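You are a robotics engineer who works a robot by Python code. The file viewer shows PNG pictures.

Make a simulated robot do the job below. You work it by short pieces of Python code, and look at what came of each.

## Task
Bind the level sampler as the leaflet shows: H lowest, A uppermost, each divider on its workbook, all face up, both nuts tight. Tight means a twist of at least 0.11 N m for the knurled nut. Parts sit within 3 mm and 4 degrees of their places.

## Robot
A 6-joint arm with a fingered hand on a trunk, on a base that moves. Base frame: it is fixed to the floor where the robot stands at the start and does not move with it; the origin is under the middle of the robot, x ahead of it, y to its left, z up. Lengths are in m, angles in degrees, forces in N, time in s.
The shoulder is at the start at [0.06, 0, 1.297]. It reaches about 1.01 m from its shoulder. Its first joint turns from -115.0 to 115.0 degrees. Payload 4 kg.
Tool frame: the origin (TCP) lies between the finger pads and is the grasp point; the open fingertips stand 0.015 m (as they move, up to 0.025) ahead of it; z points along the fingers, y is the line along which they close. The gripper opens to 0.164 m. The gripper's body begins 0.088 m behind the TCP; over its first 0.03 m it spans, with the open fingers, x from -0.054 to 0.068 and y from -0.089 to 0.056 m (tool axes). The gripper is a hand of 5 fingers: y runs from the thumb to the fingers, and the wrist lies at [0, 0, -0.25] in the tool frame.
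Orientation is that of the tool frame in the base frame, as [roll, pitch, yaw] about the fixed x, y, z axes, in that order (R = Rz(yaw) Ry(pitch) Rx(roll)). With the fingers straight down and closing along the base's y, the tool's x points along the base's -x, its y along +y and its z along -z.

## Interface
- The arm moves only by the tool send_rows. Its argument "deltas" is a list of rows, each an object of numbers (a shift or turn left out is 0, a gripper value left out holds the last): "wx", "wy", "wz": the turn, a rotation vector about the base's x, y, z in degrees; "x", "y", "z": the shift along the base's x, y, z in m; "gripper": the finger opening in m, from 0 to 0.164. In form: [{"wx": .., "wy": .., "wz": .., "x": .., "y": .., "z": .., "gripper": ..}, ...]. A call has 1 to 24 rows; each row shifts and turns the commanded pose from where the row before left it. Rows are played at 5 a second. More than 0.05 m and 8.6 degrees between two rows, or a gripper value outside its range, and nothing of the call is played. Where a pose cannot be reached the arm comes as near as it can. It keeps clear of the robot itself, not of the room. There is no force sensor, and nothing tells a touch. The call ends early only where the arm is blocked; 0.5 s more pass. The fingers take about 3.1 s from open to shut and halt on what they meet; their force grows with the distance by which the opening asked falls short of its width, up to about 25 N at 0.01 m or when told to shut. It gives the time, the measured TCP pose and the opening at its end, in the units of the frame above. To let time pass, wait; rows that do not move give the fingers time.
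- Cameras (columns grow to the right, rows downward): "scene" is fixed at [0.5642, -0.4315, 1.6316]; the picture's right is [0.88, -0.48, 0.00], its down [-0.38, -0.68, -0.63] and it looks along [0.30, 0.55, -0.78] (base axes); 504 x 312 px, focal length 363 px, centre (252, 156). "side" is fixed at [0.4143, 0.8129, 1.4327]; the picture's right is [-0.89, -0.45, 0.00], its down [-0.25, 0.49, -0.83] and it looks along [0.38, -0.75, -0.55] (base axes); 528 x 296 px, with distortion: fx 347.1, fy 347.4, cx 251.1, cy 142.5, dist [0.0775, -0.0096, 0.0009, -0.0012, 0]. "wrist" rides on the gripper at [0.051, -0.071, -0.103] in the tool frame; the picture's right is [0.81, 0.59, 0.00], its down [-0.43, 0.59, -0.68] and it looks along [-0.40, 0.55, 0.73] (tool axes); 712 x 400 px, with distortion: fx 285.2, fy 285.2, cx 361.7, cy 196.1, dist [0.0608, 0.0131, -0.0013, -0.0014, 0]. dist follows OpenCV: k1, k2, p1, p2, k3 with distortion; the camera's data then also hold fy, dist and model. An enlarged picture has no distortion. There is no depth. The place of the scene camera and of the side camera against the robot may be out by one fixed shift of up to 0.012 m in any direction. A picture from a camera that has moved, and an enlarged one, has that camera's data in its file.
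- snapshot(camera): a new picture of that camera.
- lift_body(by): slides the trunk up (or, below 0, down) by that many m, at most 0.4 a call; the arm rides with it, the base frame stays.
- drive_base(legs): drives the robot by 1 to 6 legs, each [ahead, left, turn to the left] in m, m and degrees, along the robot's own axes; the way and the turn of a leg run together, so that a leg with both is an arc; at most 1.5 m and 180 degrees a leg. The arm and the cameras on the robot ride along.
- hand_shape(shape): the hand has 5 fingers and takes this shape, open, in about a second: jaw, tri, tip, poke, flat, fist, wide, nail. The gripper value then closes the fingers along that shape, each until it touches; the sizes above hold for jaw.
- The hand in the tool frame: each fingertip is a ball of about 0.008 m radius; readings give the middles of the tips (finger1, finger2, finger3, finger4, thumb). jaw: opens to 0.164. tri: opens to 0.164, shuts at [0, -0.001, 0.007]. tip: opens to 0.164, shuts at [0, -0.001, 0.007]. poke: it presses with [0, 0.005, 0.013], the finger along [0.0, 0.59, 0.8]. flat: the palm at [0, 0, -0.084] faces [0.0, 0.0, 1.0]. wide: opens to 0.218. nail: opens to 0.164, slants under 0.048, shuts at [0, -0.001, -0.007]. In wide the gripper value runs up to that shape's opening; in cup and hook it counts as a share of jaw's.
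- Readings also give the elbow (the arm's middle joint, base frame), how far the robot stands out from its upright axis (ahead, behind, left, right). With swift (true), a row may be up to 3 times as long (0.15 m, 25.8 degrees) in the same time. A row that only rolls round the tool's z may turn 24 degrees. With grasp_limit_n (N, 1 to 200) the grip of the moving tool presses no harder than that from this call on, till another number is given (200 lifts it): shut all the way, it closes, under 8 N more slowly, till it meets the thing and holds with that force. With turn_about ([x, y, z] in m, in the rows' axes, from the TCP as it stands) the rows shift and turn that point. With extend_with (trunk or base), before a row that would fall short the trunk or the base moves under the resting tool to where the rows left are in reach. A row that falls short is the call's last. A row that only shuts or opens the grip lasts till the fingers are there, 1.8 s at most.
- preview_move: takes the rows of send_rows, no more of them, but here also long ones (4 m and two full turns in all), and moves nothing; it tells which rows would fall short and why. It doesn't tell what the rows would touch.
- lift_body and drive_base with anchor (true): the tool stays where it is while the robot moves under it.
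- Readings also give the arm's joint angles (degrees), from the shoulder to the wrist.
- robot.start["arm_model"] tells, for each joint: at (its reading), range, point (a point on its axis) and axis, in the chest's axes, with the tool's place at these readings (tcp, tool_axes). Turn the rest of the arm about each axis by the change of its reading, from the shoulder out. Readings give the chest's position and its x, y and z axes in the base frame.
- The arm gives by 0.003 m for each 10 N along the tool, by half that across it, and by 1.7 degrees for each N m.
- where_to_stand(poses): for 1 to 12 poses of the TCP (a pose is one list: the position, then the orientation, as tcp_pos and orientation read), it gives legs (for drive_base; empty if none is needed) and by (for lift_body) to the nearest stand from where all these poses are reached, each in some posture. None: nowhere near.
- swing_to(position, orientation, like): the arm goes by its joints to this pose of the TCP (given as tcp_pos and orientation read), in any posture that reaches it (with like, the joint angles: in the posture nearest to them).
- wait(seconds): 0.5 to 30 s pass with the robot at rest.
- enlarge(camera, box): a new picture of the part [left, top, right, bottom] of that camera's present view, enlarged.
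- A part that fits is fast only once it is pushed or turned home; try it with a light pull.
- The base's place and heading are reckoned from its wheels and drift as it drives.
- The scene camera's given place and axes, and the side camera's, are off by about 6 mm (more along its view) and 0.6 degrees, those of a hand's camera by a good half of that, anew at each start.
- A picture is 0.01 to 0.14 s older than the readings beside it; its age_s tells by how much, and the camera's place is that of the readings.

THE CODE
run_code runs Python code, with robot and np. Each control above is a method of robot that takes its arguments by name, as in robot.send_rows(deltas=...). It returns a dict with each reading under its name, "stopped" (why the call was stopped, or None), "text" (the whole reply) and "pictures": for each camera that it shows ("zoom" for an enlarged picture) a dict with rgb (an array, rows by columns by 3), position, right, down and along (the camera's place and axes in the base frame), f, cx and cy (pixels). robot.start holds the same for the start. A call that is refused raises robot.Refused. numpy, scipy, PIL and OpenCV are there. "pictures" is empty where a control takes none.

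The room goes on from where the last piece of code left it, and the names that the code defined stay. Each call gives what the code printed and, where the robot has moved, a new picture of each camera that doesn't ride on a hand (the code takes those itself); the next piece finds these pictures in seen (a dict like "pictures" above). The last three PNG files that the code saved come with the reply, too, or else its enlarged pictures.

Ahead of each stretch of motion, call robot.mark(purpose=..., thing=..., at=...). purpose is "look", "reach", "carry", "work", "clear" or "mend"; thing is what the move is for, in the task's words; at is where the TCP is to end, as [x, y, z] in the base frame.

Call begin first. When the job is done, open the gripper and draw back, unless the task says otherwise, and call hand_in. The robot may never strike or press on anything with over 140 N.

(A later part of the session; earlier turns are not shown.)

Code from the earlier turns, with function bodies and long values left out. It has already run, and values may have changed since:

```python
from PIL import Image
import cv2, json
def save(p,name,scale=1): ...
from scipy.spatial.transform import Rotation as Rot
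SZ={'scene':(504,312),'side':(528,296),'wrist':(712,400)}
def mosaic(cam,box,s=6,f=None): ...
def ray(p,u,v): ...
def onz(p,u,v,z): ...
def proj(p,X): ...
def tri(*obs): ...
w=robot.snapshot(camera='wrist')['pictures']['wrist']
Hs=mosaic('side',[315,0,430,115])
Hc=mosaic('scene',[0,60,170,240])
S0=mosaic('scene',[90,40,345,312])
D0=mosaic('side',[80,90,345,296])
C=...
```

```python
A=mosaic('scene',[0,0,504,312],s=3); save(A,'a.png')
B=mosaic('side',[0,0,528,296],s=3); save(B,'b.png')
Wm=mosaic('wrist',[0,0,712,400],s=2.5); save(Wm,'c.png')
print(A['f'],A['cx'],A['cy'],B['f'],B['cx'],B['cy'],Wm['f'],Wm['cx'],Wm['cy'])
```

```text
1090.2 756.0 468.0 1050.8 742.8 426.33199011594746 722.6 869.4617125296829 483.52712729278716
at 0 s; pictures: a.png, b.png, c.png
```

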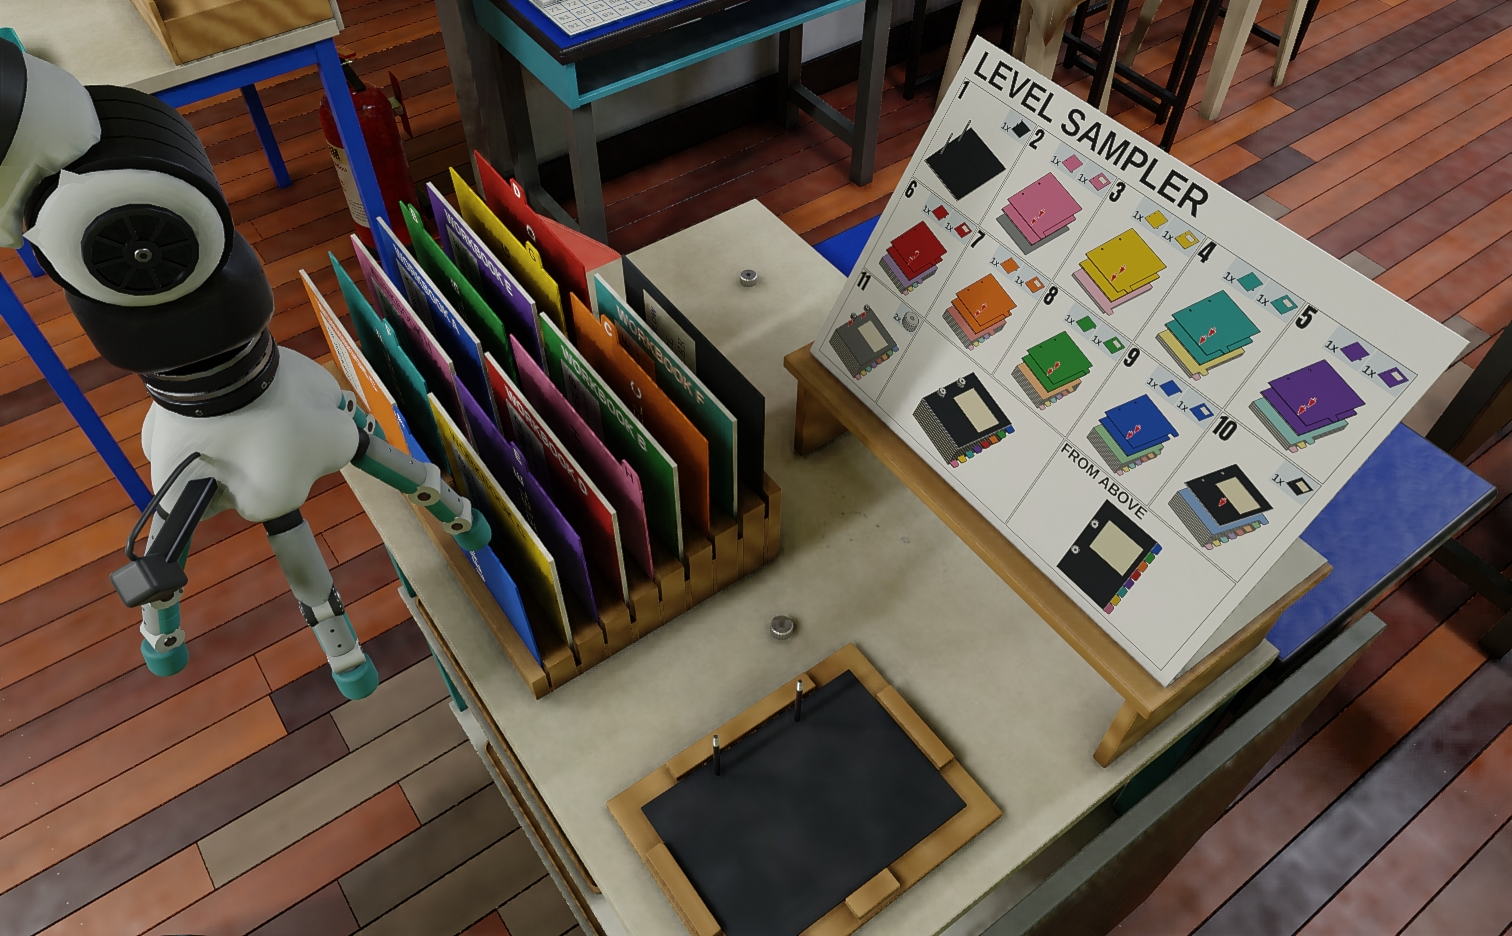

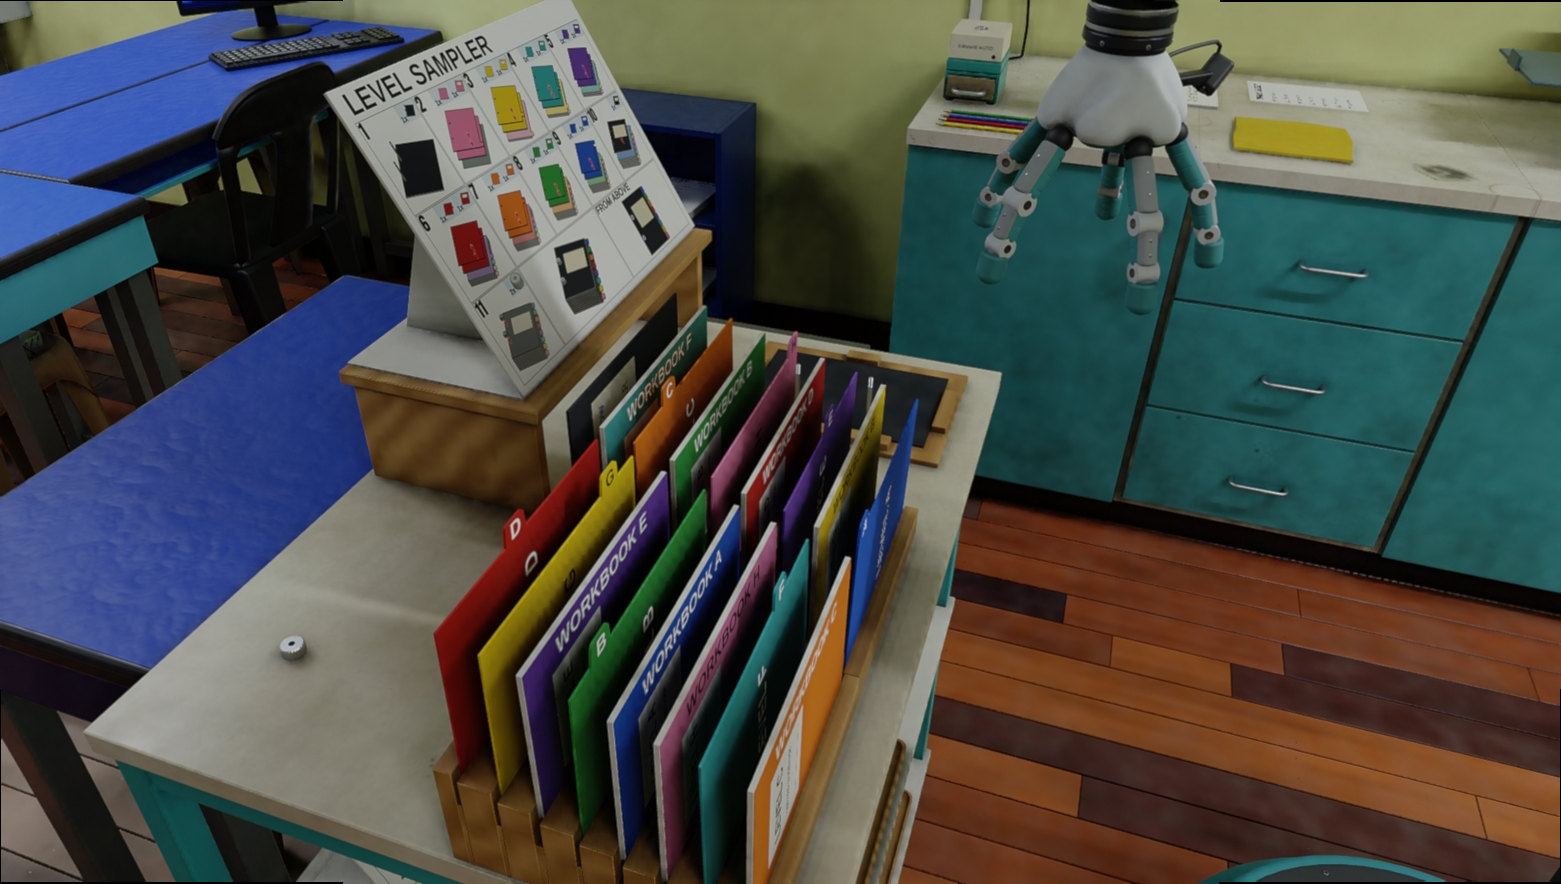

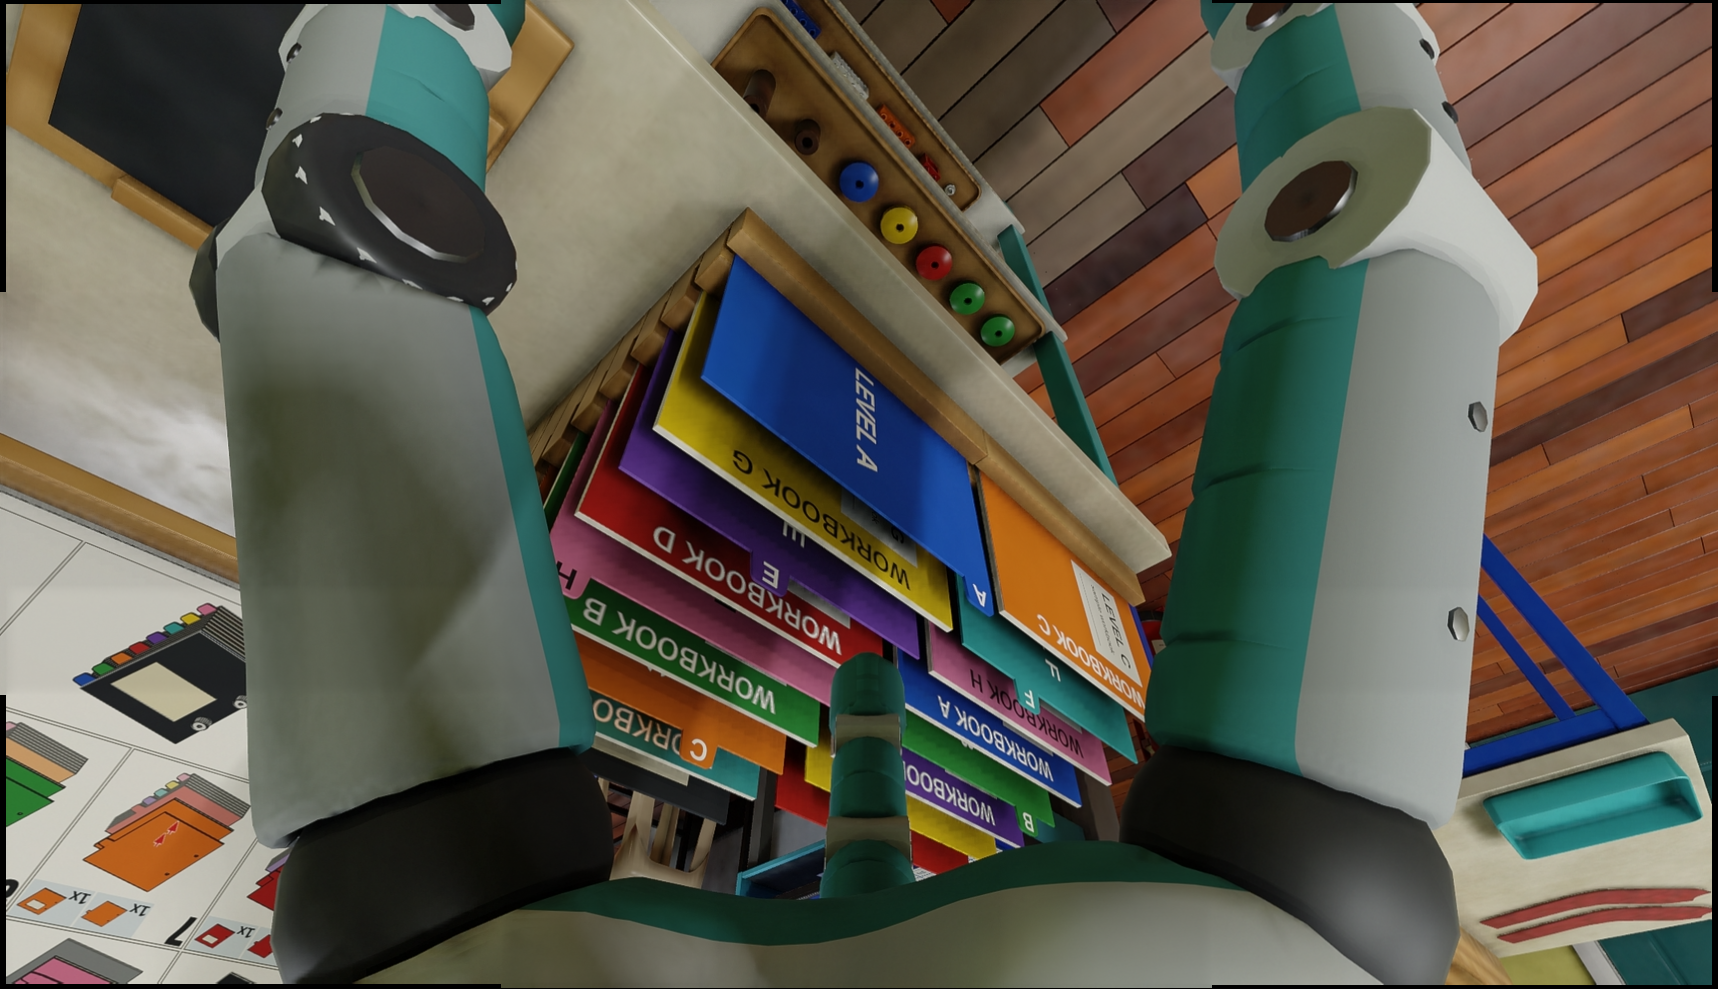

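```python
th=np.radians(7.15); Rr=Rot.from_euler('z',th).as_matrix()
def rk(X): return np.asarray(X)@Rr
zt=0.788
for n,p,u,v in [('front-right B',B,1001,373),('far-left B',B,85,734),('far-left A',A,755,199),('far-right A',A,1279,657),('right edge A',A,925,930),('front edge A',A,628,930),('front edge A',A,345,478),('front B',B,848,882),('left B',B,440,876)]:
    X=onz(p,u,v,zt); print(n,X,rk(X))
for z in (0.70,0.75,0.788,0.82):
    print(z,'bar end A',rk(onz(A,1375,614,z)),rk(onz(A,1387,628,z)),rk(onz(A,1000,922,z)),' B',rk(onz(B,869,345,z)),rk(onz(B,745,324,z)))
for z in (0.5,0.6,0.7):
    print(z,'tray',rk(onz(A,480,745,z)),rk(onz(A,450,703,z)))
print('nut1',onz(S0,1023,1005,0.7985),rk(onz(S0,1023,1005,0.7985)))
for X in ([0.7164,-0.1015,0.8632],[0.7954,-0.0914,0.8637],[0.65,-0.0989,0.7975],[0.8766,-0.2187,0.7984],[1.0252,0.4174,0.7984],[0.6248,0.042,0.9432],[0.572,0.4761,0.9432],[0.7647,0.4998,0.9982],[0.8501,0.0707,1.0072]): print(X,rk(X))
print('leaflet', [ (lambda t:(t[0],rk(t[0]),t[1]))(tri((A,*a),(B,*b))) for a,b in [((976,36),(325,94)),((812,350),(525,398)),((1170,686),(694,226)),((783,358),(541,403))]])
```

```text
front-right B [ 0.6276 -0.3061  0.788 ] [ 0.5846 -0.3818  0.788 ]
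far-left B [1.1136 0.5525 0.788 ] [1.1737 0.4096 0.788 ]
far-left A [1.0968 0.5399 0.788 ] [1.1555 0.3992 0.788 ]
far-right A [ 1.1892 -0.2411  0.788 ] [ 1.1499 -0.3873  0.788 ]
right edge A [ 0.7895 -0.2815  0.788 ] [ 0.7484 -0.3775  0.788 ]
front edge A [ 0.5968 -0.1755  0.788 ] [ 0.5703 -0.2484  0.788 ]
front edge A [0.5302 0.3481 0.788 ] [0.5694 0.2794 0.788 ]
front B [0.5404 0.4045 0.788 ] [0.5865 0.3341 0.788 ]
left B [0.7885 0.5243 0.788 ] [0.8476 0.422  0.788 ]
0.7 bar end A [ 1.3339 -0.4011  0.7   ] [ 1.3295 -0.4176  0.7   ] [ 0.8277 -0.3964  0.7   ]  B [ 0.7843 -0.5536  0.7   ] [ 0.9735 -0.5548  0.7   ]
0.75 bar end A [ 1.2895 -0.4063  0.75  ] [ 1.2853 -0.4219  0.75  ] [ 0.8105 -0.4018  0.75  ]  B [ 0.7657 -0.4643  0.75  ] [ 0.942  -0.4654  0.75  ]
0.788 bar end A [ 1.2557 -0.4103  0.788 ] [ 1.2517 -0.4252  0.788 ] [ 0.7973 -0.406   0.788 ]  B [ 0.7516 -0.3965  0.788 ] [ 0.9181 -0.3974  0.788 ]
0.82 bar end A [ 1.2273 -0.4136  0.82  ] [ 1.2234 -0.428   0.82  ] [ 0.7863 -0.4095  0.82  ]  B [ 0.7397 -0.3393  0.82  ] [ 0.898  -0.3402  0.82  ]
0.5 tray [0.563  0.1002 0.5   ] [0.5587 0.1661 0.5   ]
0.6 tray [0.558  0.0473 0.6   ] [0.5541 0.1073 0.6   ]
0.7 tray [ 0.5529 -0.0056  0.7   ] [0.5494 0.0486 0.7   ]
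nut1 [ 0.823  -0.0074  0.7985] [ 0.8157 -0.1098  0.7985]
[0.7164, -0.1015, 0.8632] [ 0.6982 -0.1899  0.8632]
[0.7954, -0.0914, 0.8637] [ 0.7778 -0.1897  0.8637]
[0.65, -0.0989, 0.7975] [ 0.6326 -0.179   0.7975]
[0.8766, -0.2187, 0.7984] [ 0.8426 -0.3261  0.7984]
[1.0252, 0.4174, 0.7984] [1.0692 0.2866 0.7984]
[0.6248, 0.042, 0.9432] [ 0.6252 -0.0361  0.9432]
[0.572, 0.4761, 0.9432] [0.6268 0.4012 0.9432]
[0.7647, 0.4998, 0.9982] [0.821  0.4007 0.9982]
[0.8501, 0.0707, 1.0072] [ 0.8523 -0.0357  1.0072]
leaflet [(array([1.106 , 0.1904, 1.1816]), array([1.1211, 0.0512, 1.1816]), [0.006115051865226543, 0.00611505186522649]), (array([0.9568, 0.17  , 0.9214]), array([0.9705, 0.0496, 0.9214]), [0.00471507051490129, 0.004715070514901111]), (array([ 1.0099, -0.249 ,  0.923 ]), array([ 0.9711, -0.3728,  0.923 ]), [0.005981181688410995, 0.005981181688411128]), (array([0.9314, 0.1747, 0.9234]), array([0.9459, 0.0574, 0.9234]), [0.00844714595302503, 0.00844714595302495])]
at 0 s; pictures: none, as the robot has not moved
```

```python
W0=mosaic('wrist',[215,70,490,360],s=5); save(W0,'a.png'); print(W0['rgb'].shape,W0['f'],W0['cx'],W0['cy'])
def crop(p,u,v,hw,hh,k=4):
    u=int(round(u));v=int(round(v))
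    a=np.pad(p['rgb'],((hh,hh),(hw,hw),(0,0)))[max(v,0):max(v,0)+2*hh,max(u,0):max(u,0)+2*hw]
    if a.shape[:2]!=(2*hh,2*hw): a=np.zeros((2*hh,2*hw,3),np.uint8)
    return cv2.resize(a,None,fx=k,fy=k,interpolation=cv2.INTER_CUBIC)
im=np.hstack([crop(S0,893,1270,35,55,6),crop(S0,1058,1160,35,55,6),crop(S0,1023,1015,35,55,6),crop(D0,1270,250,35,55,6)])
Image.fromarray(im).save('b.png')
for u,v in [(1115,515),(1380,565),(975,495),(1560,600)]: print('cabinet foot',rk(onz(B,u,v,0)))
```

```text
(1435, 1370, 3) 1429.0 729.2314404334671 623.9492092245524
cabinet foot [ 0.3504 -1.234   0.    ]
cabinet foot [-0.1745 -1.2438  0.    ]
cabinet foot [ 0.6519 -1.2041  0.    ]
cabinet foot [-0.4956 -1.2463  0.    ]
at 0 s; pictures: a.png, b.png
```

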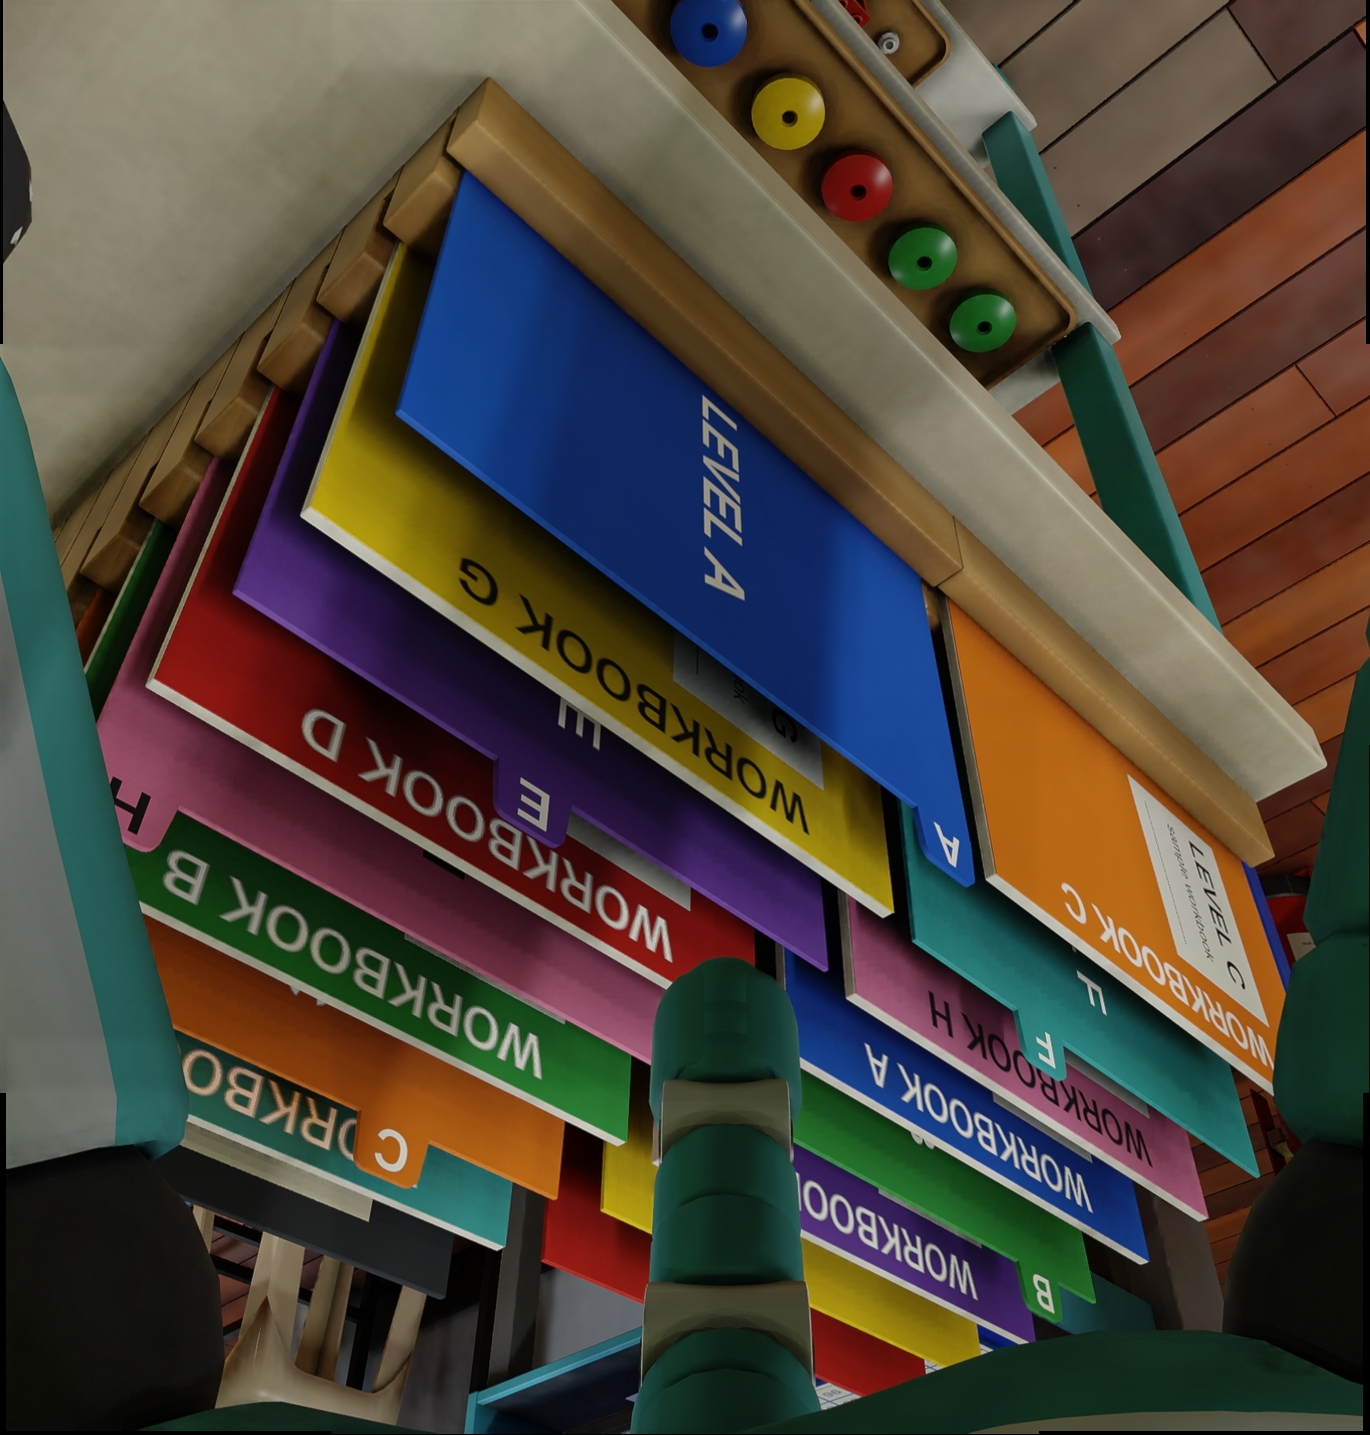

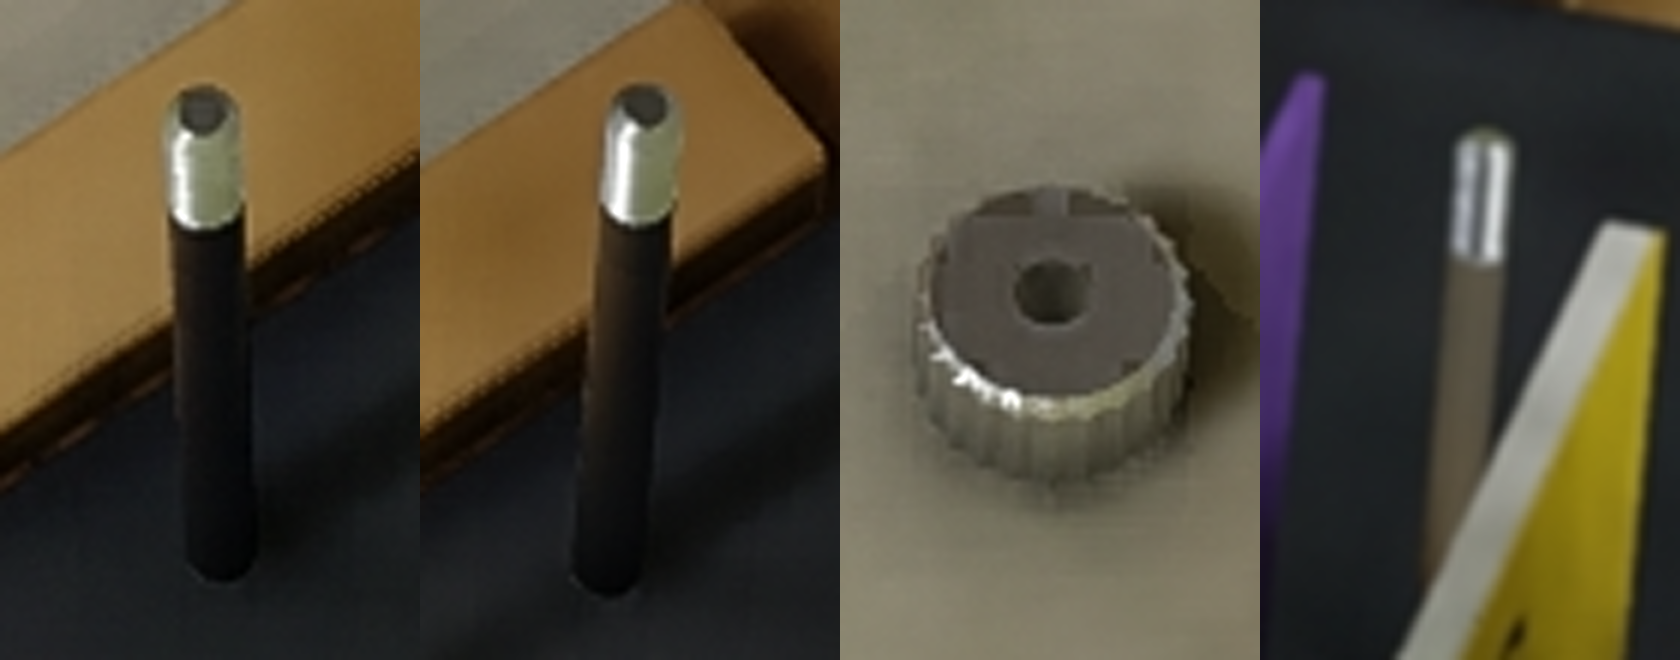

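```python
from scipy.optimize import least_squares
from scipy.ndimage import map_coordinates, gaussian_filter
def camR(p): 
    M=np.stack([p['right'],p['down'],p['along']],1); U,_,Vt=np.linalg.svd(M); return U@Vt
def withpose(p,Rm,t):
    q=dict(p); q['right'],q['down'],q['along']=Rm[:,0],Rm[:,1],Rm[:,2]; q['position']=np.array(t); return q
def corr(p,c):   # into the rack-aligned world frame, with correction c
    return withpose(p,Rot.from_rotvec(c[3:]).as_matrix()@Rr.T@camR(p),Rr.T@p['position']+c[:3])
Wp={'dA':[(398,412),None],'wG':[(308,509),(893,910)],'dE':[(235,592),(828,968)],'wD':[(152,679),None],'wB':[None,(627,1140)],'dC':[None,(558,1196)],'wF':[None,(503,1245)],'cov':[None,(447,1296)],'wC':[(996,875),None],'dF':[(913,941),(1259,1175)],'wH':[(855,994),(1207,1217)],'wA':[None,(1148,1259)],'dB':[None,(1096,1301)],'dG':[(603,1210),None],'dD':[(545,1260),None]}
near=['dA','wG','dE','wD','dH','wB','dC','wF','cov']; far=['wC','dF','wH','wA','dB','wE','dG','dD']
names=near+far
slot={n:i for i,n in enumerate(near)}; slot.update({n:i for i,n in enumerate(far)})
def model(x):
    cs,cd,cw=x[0:6],x[6:12],x[12:18]; z0=x[18]; P={}
    for i,n in enumerate(names):
        xx,yy=x[19+2*i:21+2*i]; z=z0+0.008*slot[n]
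        P[n]=[np.array([xx,yy-0.105,z]),np.array([xx,yy+0.105,z])]
    j=x[19+2*len(names):]
    Rj=Rot.from_euler('z',j[2]).as_matrix(); o=np.array([j[0],j[1],0])
    P['posts']=[o+Rj@[-0.04,0,j[3]],o+Rj@[0.04,0,j[3]]]
    P['postfoot']=[o+Rj@[-0.04,0,j[4]],o+Rj@[0.04,0,j[4]]]
    P['back']=[o+Rj@[-0.105,j[5],j[4]],o+Rj@[0.105,j[5]-0.148,j[4]],o+Rj@[0.105,j[5],j[4]],o+Rj@[-0.105,j[5]-0.148,j[4]]]
    P['nut2']=[j[6:9]]
    return corr(S0,cs),corr(D0,cd),corr(W0,cw),P
obs=[]
for n in names+['posts','back','nut2']:
    for i,c in enumerate(C[n]):
        if c is None or (n=='dG' and i==0): continue
        if n=='posts': c=[((891.6,1233.5),(1272,219.5)),((1059.8,1123.2),(1128,193))][i]
        obs.append((0,n,i,c[0])); obs.append((1,n,i,c[1]))
for n,v in Wp.items():
    for i,c in enumerate(v):
        if c is not None: obs.append((2,n,i,c))
obs+= [(0,'back',2,(1158,1098)),(1,'back',3,(1427,222)),(0,'postfoot',0,(894.7,1306.5)),(0,'postfoot',1,(1054.2,1199))]
x0=np.r_[np.zeros(18),0.943,np.concatenate([[0.625+0.028*slot[n],0.069 if n in near else 0.296] for n in names]),0.738,-0.19,0,0.863,0.798,0.011,1.069,0.287,0.798]
def res(x):
    cams=model(x); P=cams[3]
    r=[proj(cams[c],P[n][i])-uv for c,n,i,uv in obs]
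    pr=np.r_[x[0:3]/0.01,x[3:6]/0.008,x[6:9]/0.01,x[9:12]/0.008,x[12:15]/0.003,x[15:18]/0.005]
    return np.r_[np.concatenate(r),pr]
sol=least_squares(res,x0,loss='soft_l1',x_scale=0.001); xb=sol.x
print(xb[:18].reshape(3,6)); print('z0',xb[18]); 
for i,n in enumerate(names): print(n,xb[19+2*i:21+2*i],round(xb[19+2*i]-0.028*slot[n],4))
print(xb[19+2*len(names):])
r=res(xb)[:-18].reshape(-1,2); print('rms',np.sqrt((r**2).mean()))
for o,e in zip(obs,r):
    if np.abs(e).max()>1.5: print(o,e)
```

```text
[[ 0.0017 -0.0005 -0.0091 -0.001  -0.0115 -0.0003]
 [ 0.0042 -0.0043 -0.0038  0.0052  0.009   0.0001]
 [-0.0005  0.0004  0.001   0.0032  0.0034 -0.0012]]
z0 0.9347008266390563
dA [0.6296 0.067 ] 0.6296
wG [0.6594 0.0669] 0.6314
dE [0.6855 0.0671] 0.6295
wD [0.7157 0.0667] 0.6317
dH [0.7421 0.0666] 0.6301
wB [0.7717 0.0671] 0.6317
dC [0.8034 0.0672] 0.6354
wF [0.8283 0.0667] 0.6323
cov [0.8571 0.0676] 0.6331
wC [0.6316 0.2925] 0.6316
dF [0.6631 0.2923] 0.6351
wH [0.6878 0.2924] 0.6318
wA [0.7158 0.2922] 0.6318
dB [0.7421 0.2925] 0.6301
wE [0.7723 0.2924] 0.6323
dG [0.7984 0.2926] 0.6304
dD [0.8264 0.293 ] 0.6304
[ 0.743  -0.1913  0.0019  0.8544  0.7882  0.0112  1.0755  0.2849  0.7896]
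rms 0.7356137019425473
(1, 'wG', 1, (1168, 519)) [ 1.7429 -1.0512]
(0, 'dE', 1, (370, 511)) [-1.6772 -0.3105]
(0, 'wC', 0, (243, 571)) [ 0.8883 -2.4695]
(1, 'wC', 0, (1233, 577)) [-1.5106  1.5041]
(1, 'dB', 1, (675, 861)) [0.1188 1.9274]
(0, 'dD', 0, (628, 291)) [-1.5804  0.7778]
(2, 'wG', 1, (893, 910)) [-0.3558  2.1162]
(2, 'dE', 1, (828, 968)) [0.1105 1.7182]
(2, 'dC', 1, (558, 1196)) [-0.1554  1.5237]
(2, 'dF', 0, (913, 941)) [ 1.8456 -1.9939]
(2, 'dG', 0, (603, 1210)) [-0.1199 -1.6672]
at 0 s; pictures: none, as the robot has not moved
```

```python
CS,CD=xb[0:6].copy(),xb[6:12].copy()
def T(Rm=np.eye(3),t=(0,0,0)):
    M=np.eye(4);M[:3,:3]=Rm;M[:3,3]=t;return M
def Ttcp(r): return T(Rot.from_euler('xyz',r['orientation'],degrees=True).as_matrix(),r['tcp_pos'])
def ap(M,X): return np.asarray(X)@M[:3,:3].T+M[:3,3]
inv=np.linalg.inv
st=robot.start
Twb=T(Rr.T)    # world <- reported base frame
def draw(p,pts=(),segs=(),k=1,circ=(),col=(255,255,0)):
    im=cv2.resize(p['rgb'],None,fx=k,fy=k,interpolation=cv2.INTER_CUBIC) if k!=1 else p['rgb'].copy()
    def P(X): return tuple(int(round(a)) for a in ((proj(p,X)+0.5)*k-0.5)*16)
    for X in pts: cv2.circle(im,P(X),32,(255,0,0),-1,cv2.LINE_AA,4)
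    for a,b in segs: cv2.line(im,P(a),P(b),col,1,cv2.LINE_AA,4)
    for X,rad in circ:
        d=(X-p['position'])@p['along']; cv2.circle(im,P(X),int(16*k*rad*p['f']/d),col,1,cv2.LINE_AA,4)
    return im
tips=ap(Twb@Ttcp(st),np.array(st['fingertips']))
sg=[(t,t+[0,0,0.025]) for t in tips]
Image.fromarray(draw(corr(Hs,CD),tips,sg,2,[(t,0.008) for t in tips])).save('a.png')
Image.fromarray(draw(corr(Hc,CS),tips,sg,1.5,[(t,0.008) for t in tips])).save('b.png')
tl=Twb@Ttcp(st)
print(tips)
```

```text
[[ 0.4284 -0.0747  1.088 ]
 [ 0.4726  0.0222  1.088 ]
 [ 0.5776  0.0084  1.0872]
 [ 0.5966 -0.0956  1.0881]
 [ 0.5048 -0.1463  1.0879]]
at 0 s; pictures: a.png, b.png
```

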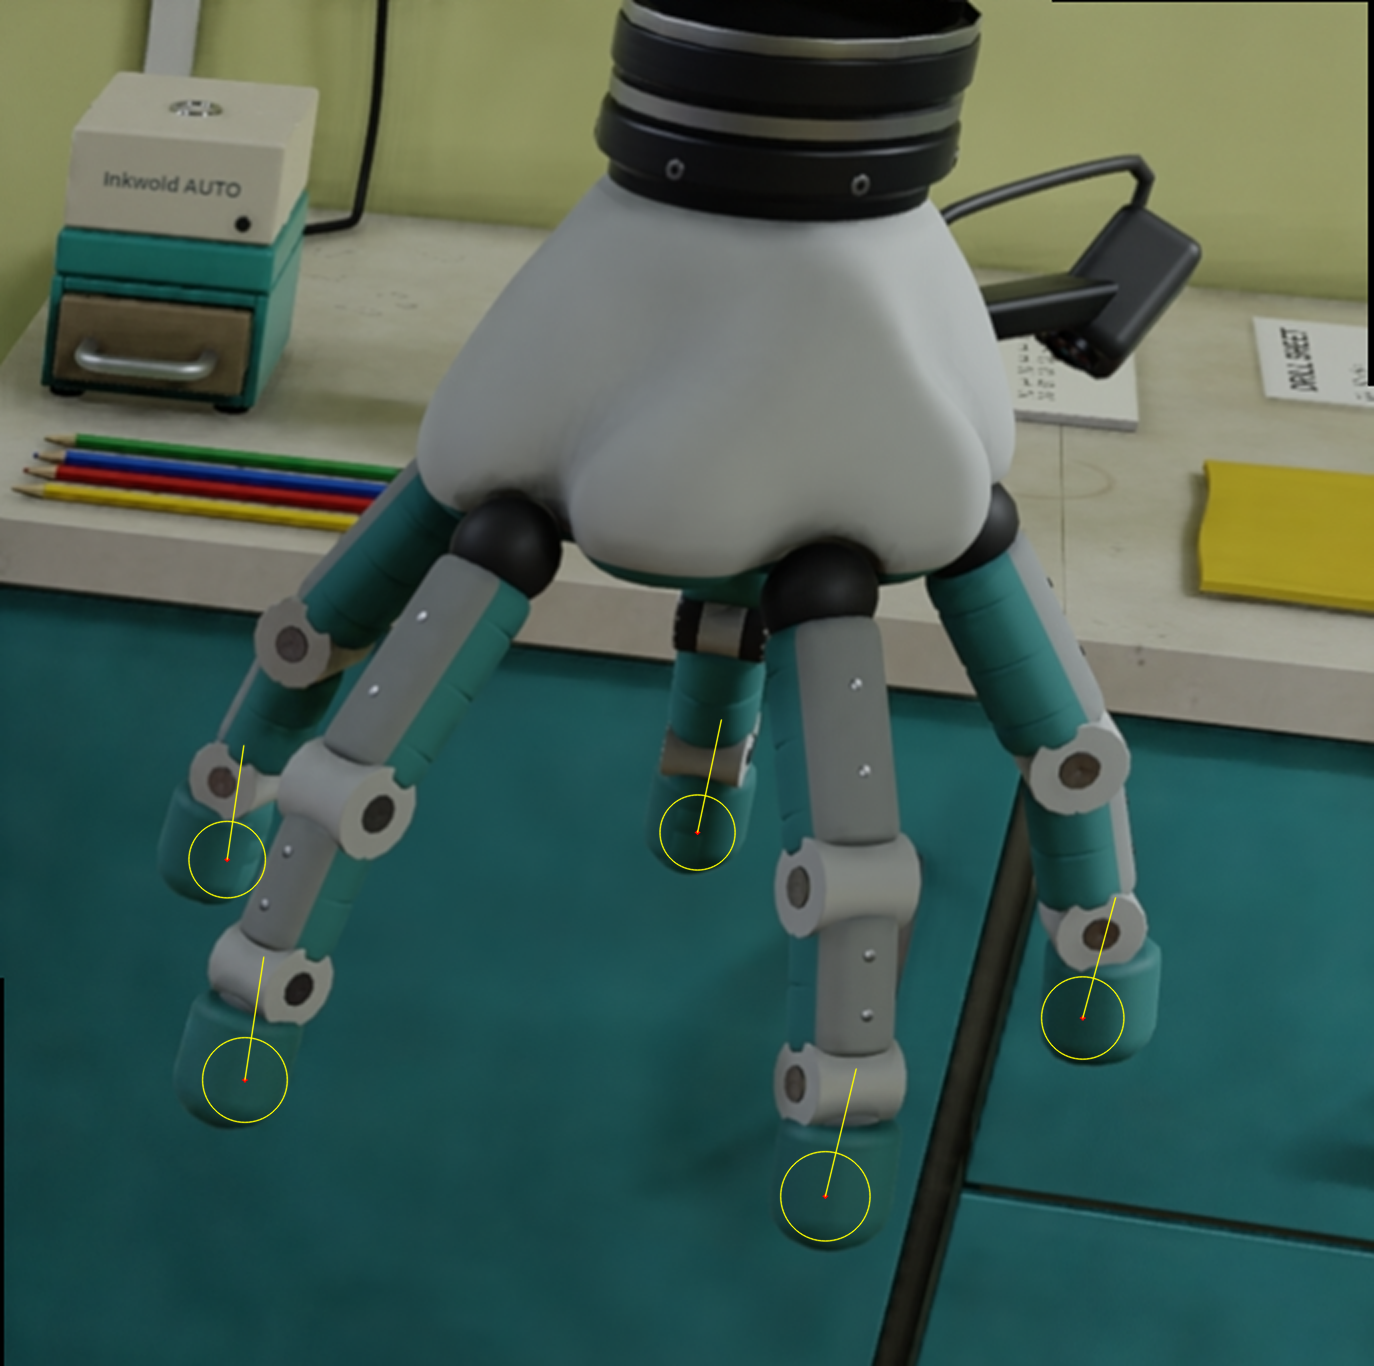

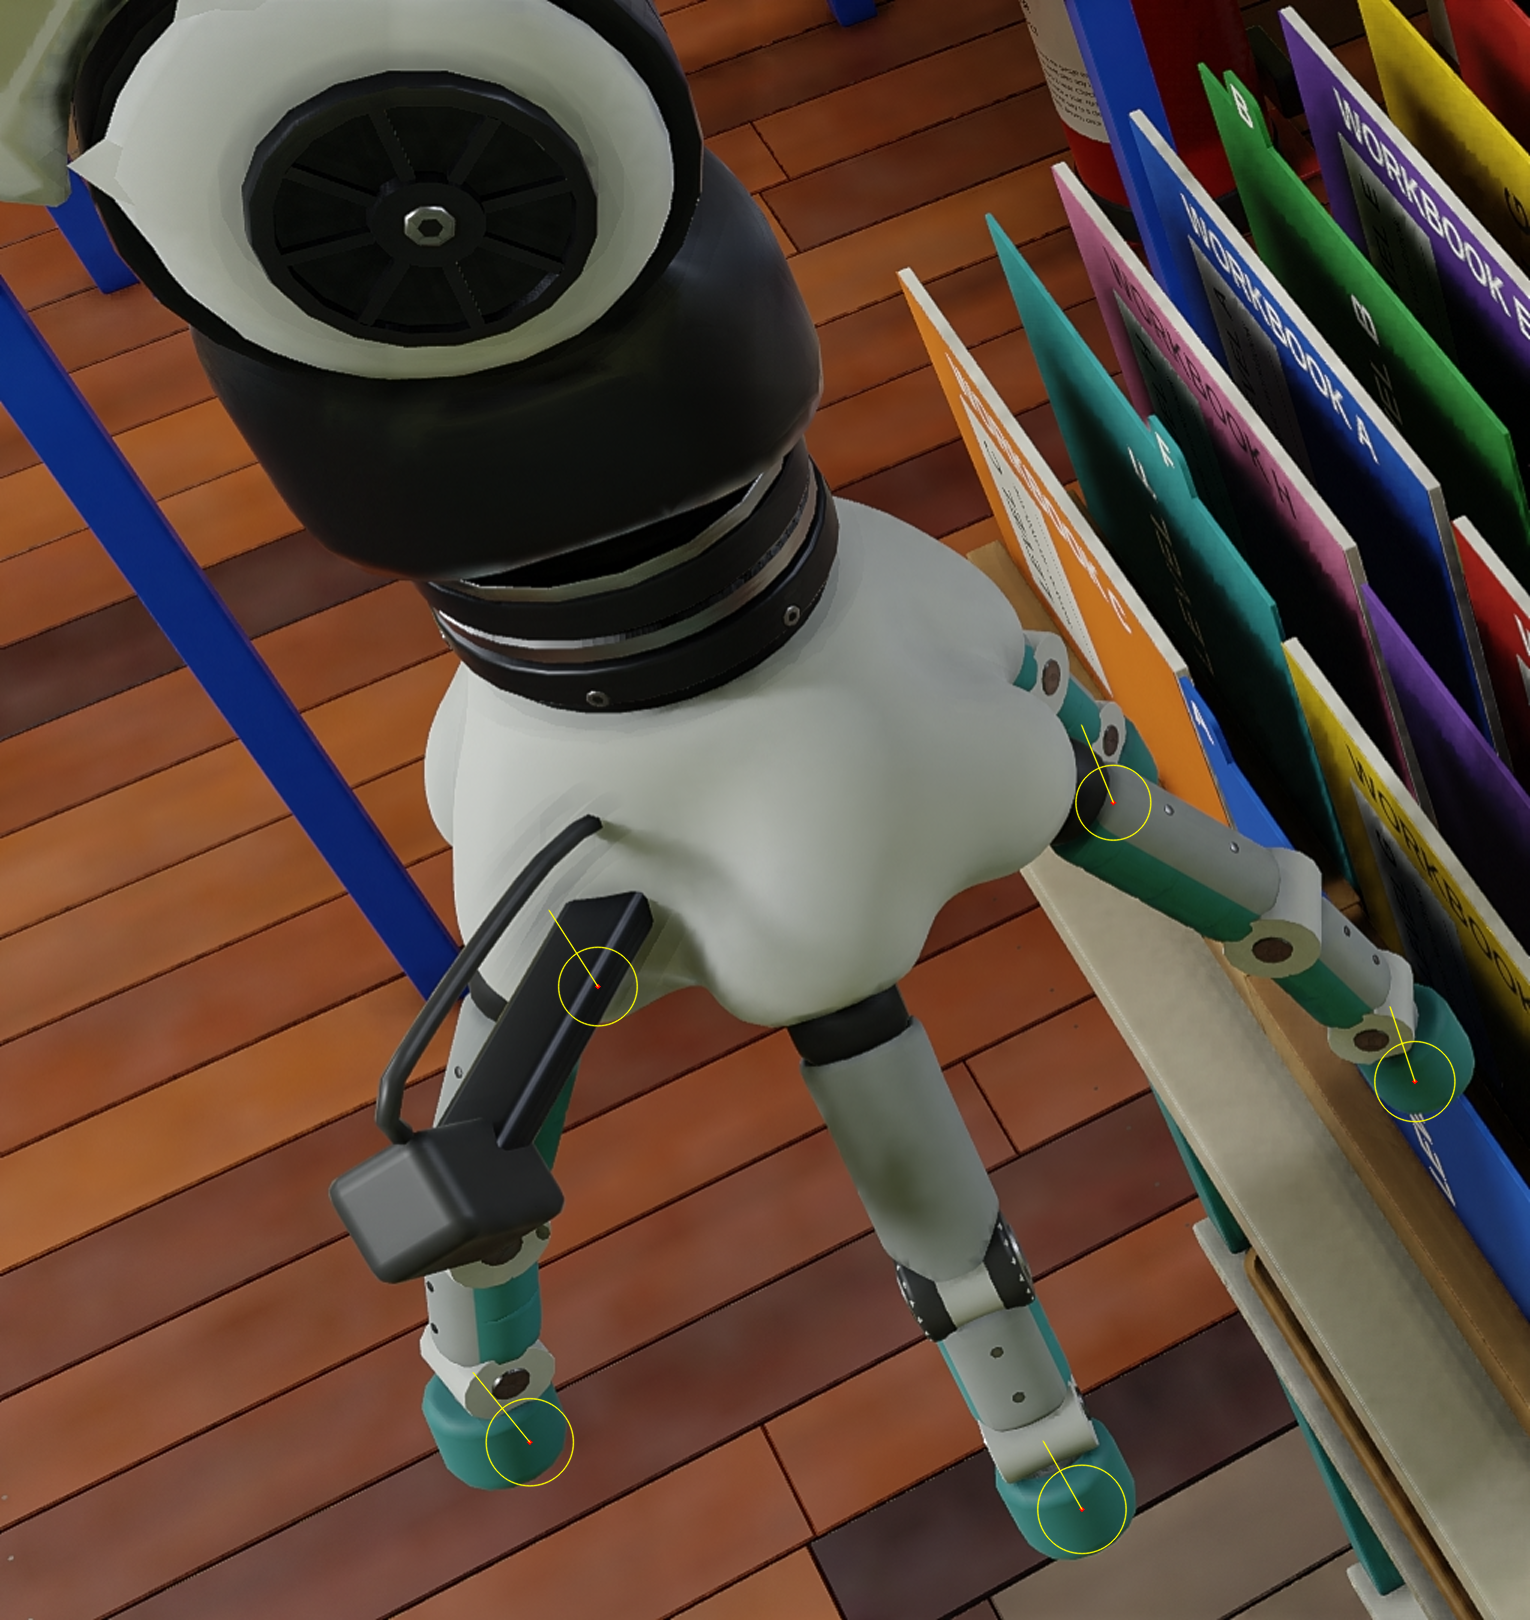

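```python
am=st['arm_model']; JI=[0,1,3,4,5,6]
Jp=np.array(am['point'])[JI]; Ja=np.array(am['axis'])[JI]; Ja/=np.linalg.norm(Ja,axis=1)[:,None]; J0=np.array(am['at'])[JI]; JR=np.array(am['range'])[JI]
U,_,Vt=np.linalg.svd(np.array(am['tool_axes']).T); Tt0=T(U@Vt,am['tcp'])
def fk(q,full=False):
    M=np.eye(4); pts=[]
    for p,a,d in zip(Jp,Ja,np.radians(q-J0)):
        pts.append(ap(M,p)); Rm=Rot.from_rotvec(a*d).as_matrix(); M=M@T(Rm,p-Rm@p)
    return (M@Tt0,pts) if full else M@Tt0
def ik(Tc,q0):
    def f(q):
        M=fk(q); return np.r_[M[:3,3]-Tc[:3,3],0.25*Rot.from_matrix(M[:3,:3]@Tc[:3,:3].T).as_rotvec()]
    s=least_squares(f,q0,x_scale=50); return s.x,np.linalg.norm(s.fun)
def margin(q): return np.minimum(q-JR[:,0],JR[:,1]-q).min()
Rpick=np.array([[0,1,0],[1,0,0],[0,0,-1.]])      # columns: tool x=+y', y=+x', z=down
Rplace=np.array([[1,0,0],[0,0,1],[0,-1,0.]])     # tool x=+x', y=down, z=+y'
def chest(bx,by,h=1.296): return T(Rr.T,[bx,by,h])
def test(bx,by,Tw,q0,h=1.296):
    Ch=chest(bx,by,h); q,e=ik(inv(Ch)@Tw,q0); return q,e,ap(Ch,fk(q,True)[1][2])
qpick=np.array([-30,40,80,0,55,20.]); qplace=np.array([-20,80,50,-80,70,0.])
print('place')
for bx,by in [(0.2,-0.65),(0.2,-0.7),(0.15,-0.7),(0.1,-0.7),(0.15,-0.75),(0.2,-0.75),(0.2,-0.8),(0.15,-0.8)]:
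    for z,tl in [(0.83,8),(0.87,0),(1.1,0)]:
        Tw=T(Rot.from_euler('x',-tl,degrees=True).as_matrix()@Rplace,[0.743,-0.321,z])
        q,e,el=test(bx,by,Tw,qplace); print(bx,by,z,np.round(q),round(e,4),round(margin(q)),el)
print('pick')
for bx,by,X in [(0.18,-0.1,[0.69,0.292,0.945]),(0.18,-0.1,[0.83,0.292,0.985]),(0.18,-0.2,[0.69,0.292,0.945]),(0.18,-0.4,[0.66,0.067,0.94]),(0.18,-0.3,[0.857,0.067,0.99])]:
    for dz in (0,0.19):
        q,e,el=test(bx,by,T(Rpick,np.array(X)+[0,0,dz]),qpick); print(bx,by,X,dz,np.round(q),round(e,4),round(margin(q)),el)
```

```text
place
0.2 -0.65 0.83 [ -18.   92.   73. -262.   80.   15.] 0.0 -98 [ 0.603  -0.5947  1.245 ]
0.2 -0.65 0.87 [ -17.   91.   74. -260.   87.   15.] 0.0 -96 [ 0.6041 -0.5962  1.2507]
0.2 -0.65 1.1 [ -17.   56.  104. -260.   86.   21.] 0.0 -96 [ 0.5657 -0.6031  1.4638]
0.2 -0.7 0.83 [ -23.   93.   70. -257.   78.   17.] 0.0 -93 [ 0.5944 -0.6115  1.2402]
0.2 -0.7 0.87 [ -23.   92.   72. -255.   86.   16.] 0.0 -91 [ 0.5957 -0.6129  1.246 ]
0.2 -0.7 1.1 [ -23.   56.  101. -255.   84.   21.] 0.0 -91 [ 0.5611 -0.6227  1.4593]
0.15 -0.7 0.83 [ -22.   97.   57. -260.   77.   25.] 0.0 -96 [ 0.5416 -0.6213  1.2133]
0.15 -0.7 0.87 [ -22.   96.   59. -257.   84.   24.] 0.0 -93 [ 0.5434 -0.6224  1.2198]
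0.15 -0.7 1.1 [ -22.   60.   91. -257.   83.   28.] 0.0 -93 [ 0.5234 -0.6275  1.4368]
0.1 -0.7 0.83 [ -21.  105.   38. -264.   76.   37.] 0.0 -100 [ 0.479  -0.6317  1.1668]
0.1 -0.7 0.87 [ -20.  104.   41. -259.   82.   35.] 0.0 -95 [ 0.4825 -0.6323  1.1753]
0.1 -0.7 1.1 [ -20.   65.   80. -259.   82.   34.] 0.0 -95 [ 0.4857 -0.6316  1.4081]
0.15 -0.75 0.83 [ -27.   99.   53. -256.   74.   28.] 0.0 -92 [ 0.5302 -0.6441  1.2022]
0.15 -0.75 0.87 [ -26.   98.   54. -253.   81.   26.] 0.0 -89 [ 0.5324 -0.6448  1.2092]
0.15 -0.75 1.1 [ -26.   62.   88. -253.   80.   29.] 0.0 -89 [ 0.5184 -0.6498  1.429 ]
0.2 -0.75 0.83 [ -28.   94.   66. -252.   75.   19.] 0.0 -88 [ 0.5828 -0.6313  1.2326]
0.2 -0.75 0.87 [ -28.   93.   68. -250.   83.   18.] 0.0 -86 [ 0.5844 -0.6324  1.2387]
0.2 -0.75 1.1 [ -28.   58.   98. -251.   81.   23.] 0.0 -87 [ 0.5551 -0.6437  1.4525]
0.2 -0.8 0.83 [ -33.   96.   61. -249.   73.   22.] 0.0 -85 [ 0.5687 -0.6548  1.2212]
0.2 -0.8 0.87 [ -33.   95.   62. -246.   80.   21.] 0.0 -82 [ 0.5705 -0.6555  1.2277]
0.2 -0.8 1.1 [ -33.   59.   94. -246.   79.   24.] 0.0 -82 [ 0.548  -0.6665  1.4431]
0.15 -0.8 0.83 [ -31.  102.   46. -254.   70.   31.] 0.0 -90 [ 0.5152 -0.6707  1.185 ]
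0.15 -0.8 0.87 [ -31.  101.   48. -249.   78.   30.] 0.0 -85 [ 0.518  -0.6709  1.1929]
0.15 -0.8 1.1 [ -31.   64.   83. -250.   77.   31.] 0.0 -86 [ 0.5125 -0.6734  1.4182]
pick
0.18 -0.1 [0.69, 0.292, 0.945] 0 [-49.  54.  85.   0.  41.  41.] 0.0 40 [0.4682 0.0957 1.4728]
0.18 -0.1 [0.69, 0.292, 0.945] 0.19 [-49.  36.  85.   0.  59.  42.] 0.0 22 [0.4156 0.0491 1.5599]
0.18 -0.1 [0.83, 0.292, 0.985] 0 [-41.  68.  51.   0.  61.  34.] 0.0 20 [0.5204 0.0827 1.3938]
0.18 -0.1 [0.83, 0.292, 0.985] 0.19 [-41.  55.  47.   0.  79.  34.] 0.0 2 [0.4955 0.0658 1.4671]
0.18 -0.2 [0.69, 0.292, 0.945] 0 [-55.  64.  65.   0.  51.  48.] 0.0 30 [0.4616 0.0394 1.4162]
0.18 -0.2 [0.69, 0.292, 0.945] 0.19 [-55.  48.  65.   0.  67.  48.] 0.0 14 [0.43   0.0044 1.5054]
0.18 -0.4 [0.66, 0.067, 0.94] 0 [-56.  59.  76.   0.  45.  48.] 0.0 36 [ 0.4511 -0.1681  1.4469]
0.18 -0.4 [0.66, 0.067, 0.94] 0.19 [-56.  41.  77.   0.  62.  48.] 0.0 19 [ 0.4111 -0.213   1.5366]
0.18 -0.3 [0.857, 0.067, 0.99] 0 [-38.  70.  47.   0.  64.  31.] 0.0 17 [ 0.532  -0.13    1.3829]
0.18 -0.3 [0.857, 0.067, 0.99] 0.19 [-38.  58.  41.   0.  81.  31.] 0.0 0 [ 0.5103 -0.1432  1.4523]
at 0 s; pictures: none, as the robot has not moved
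```

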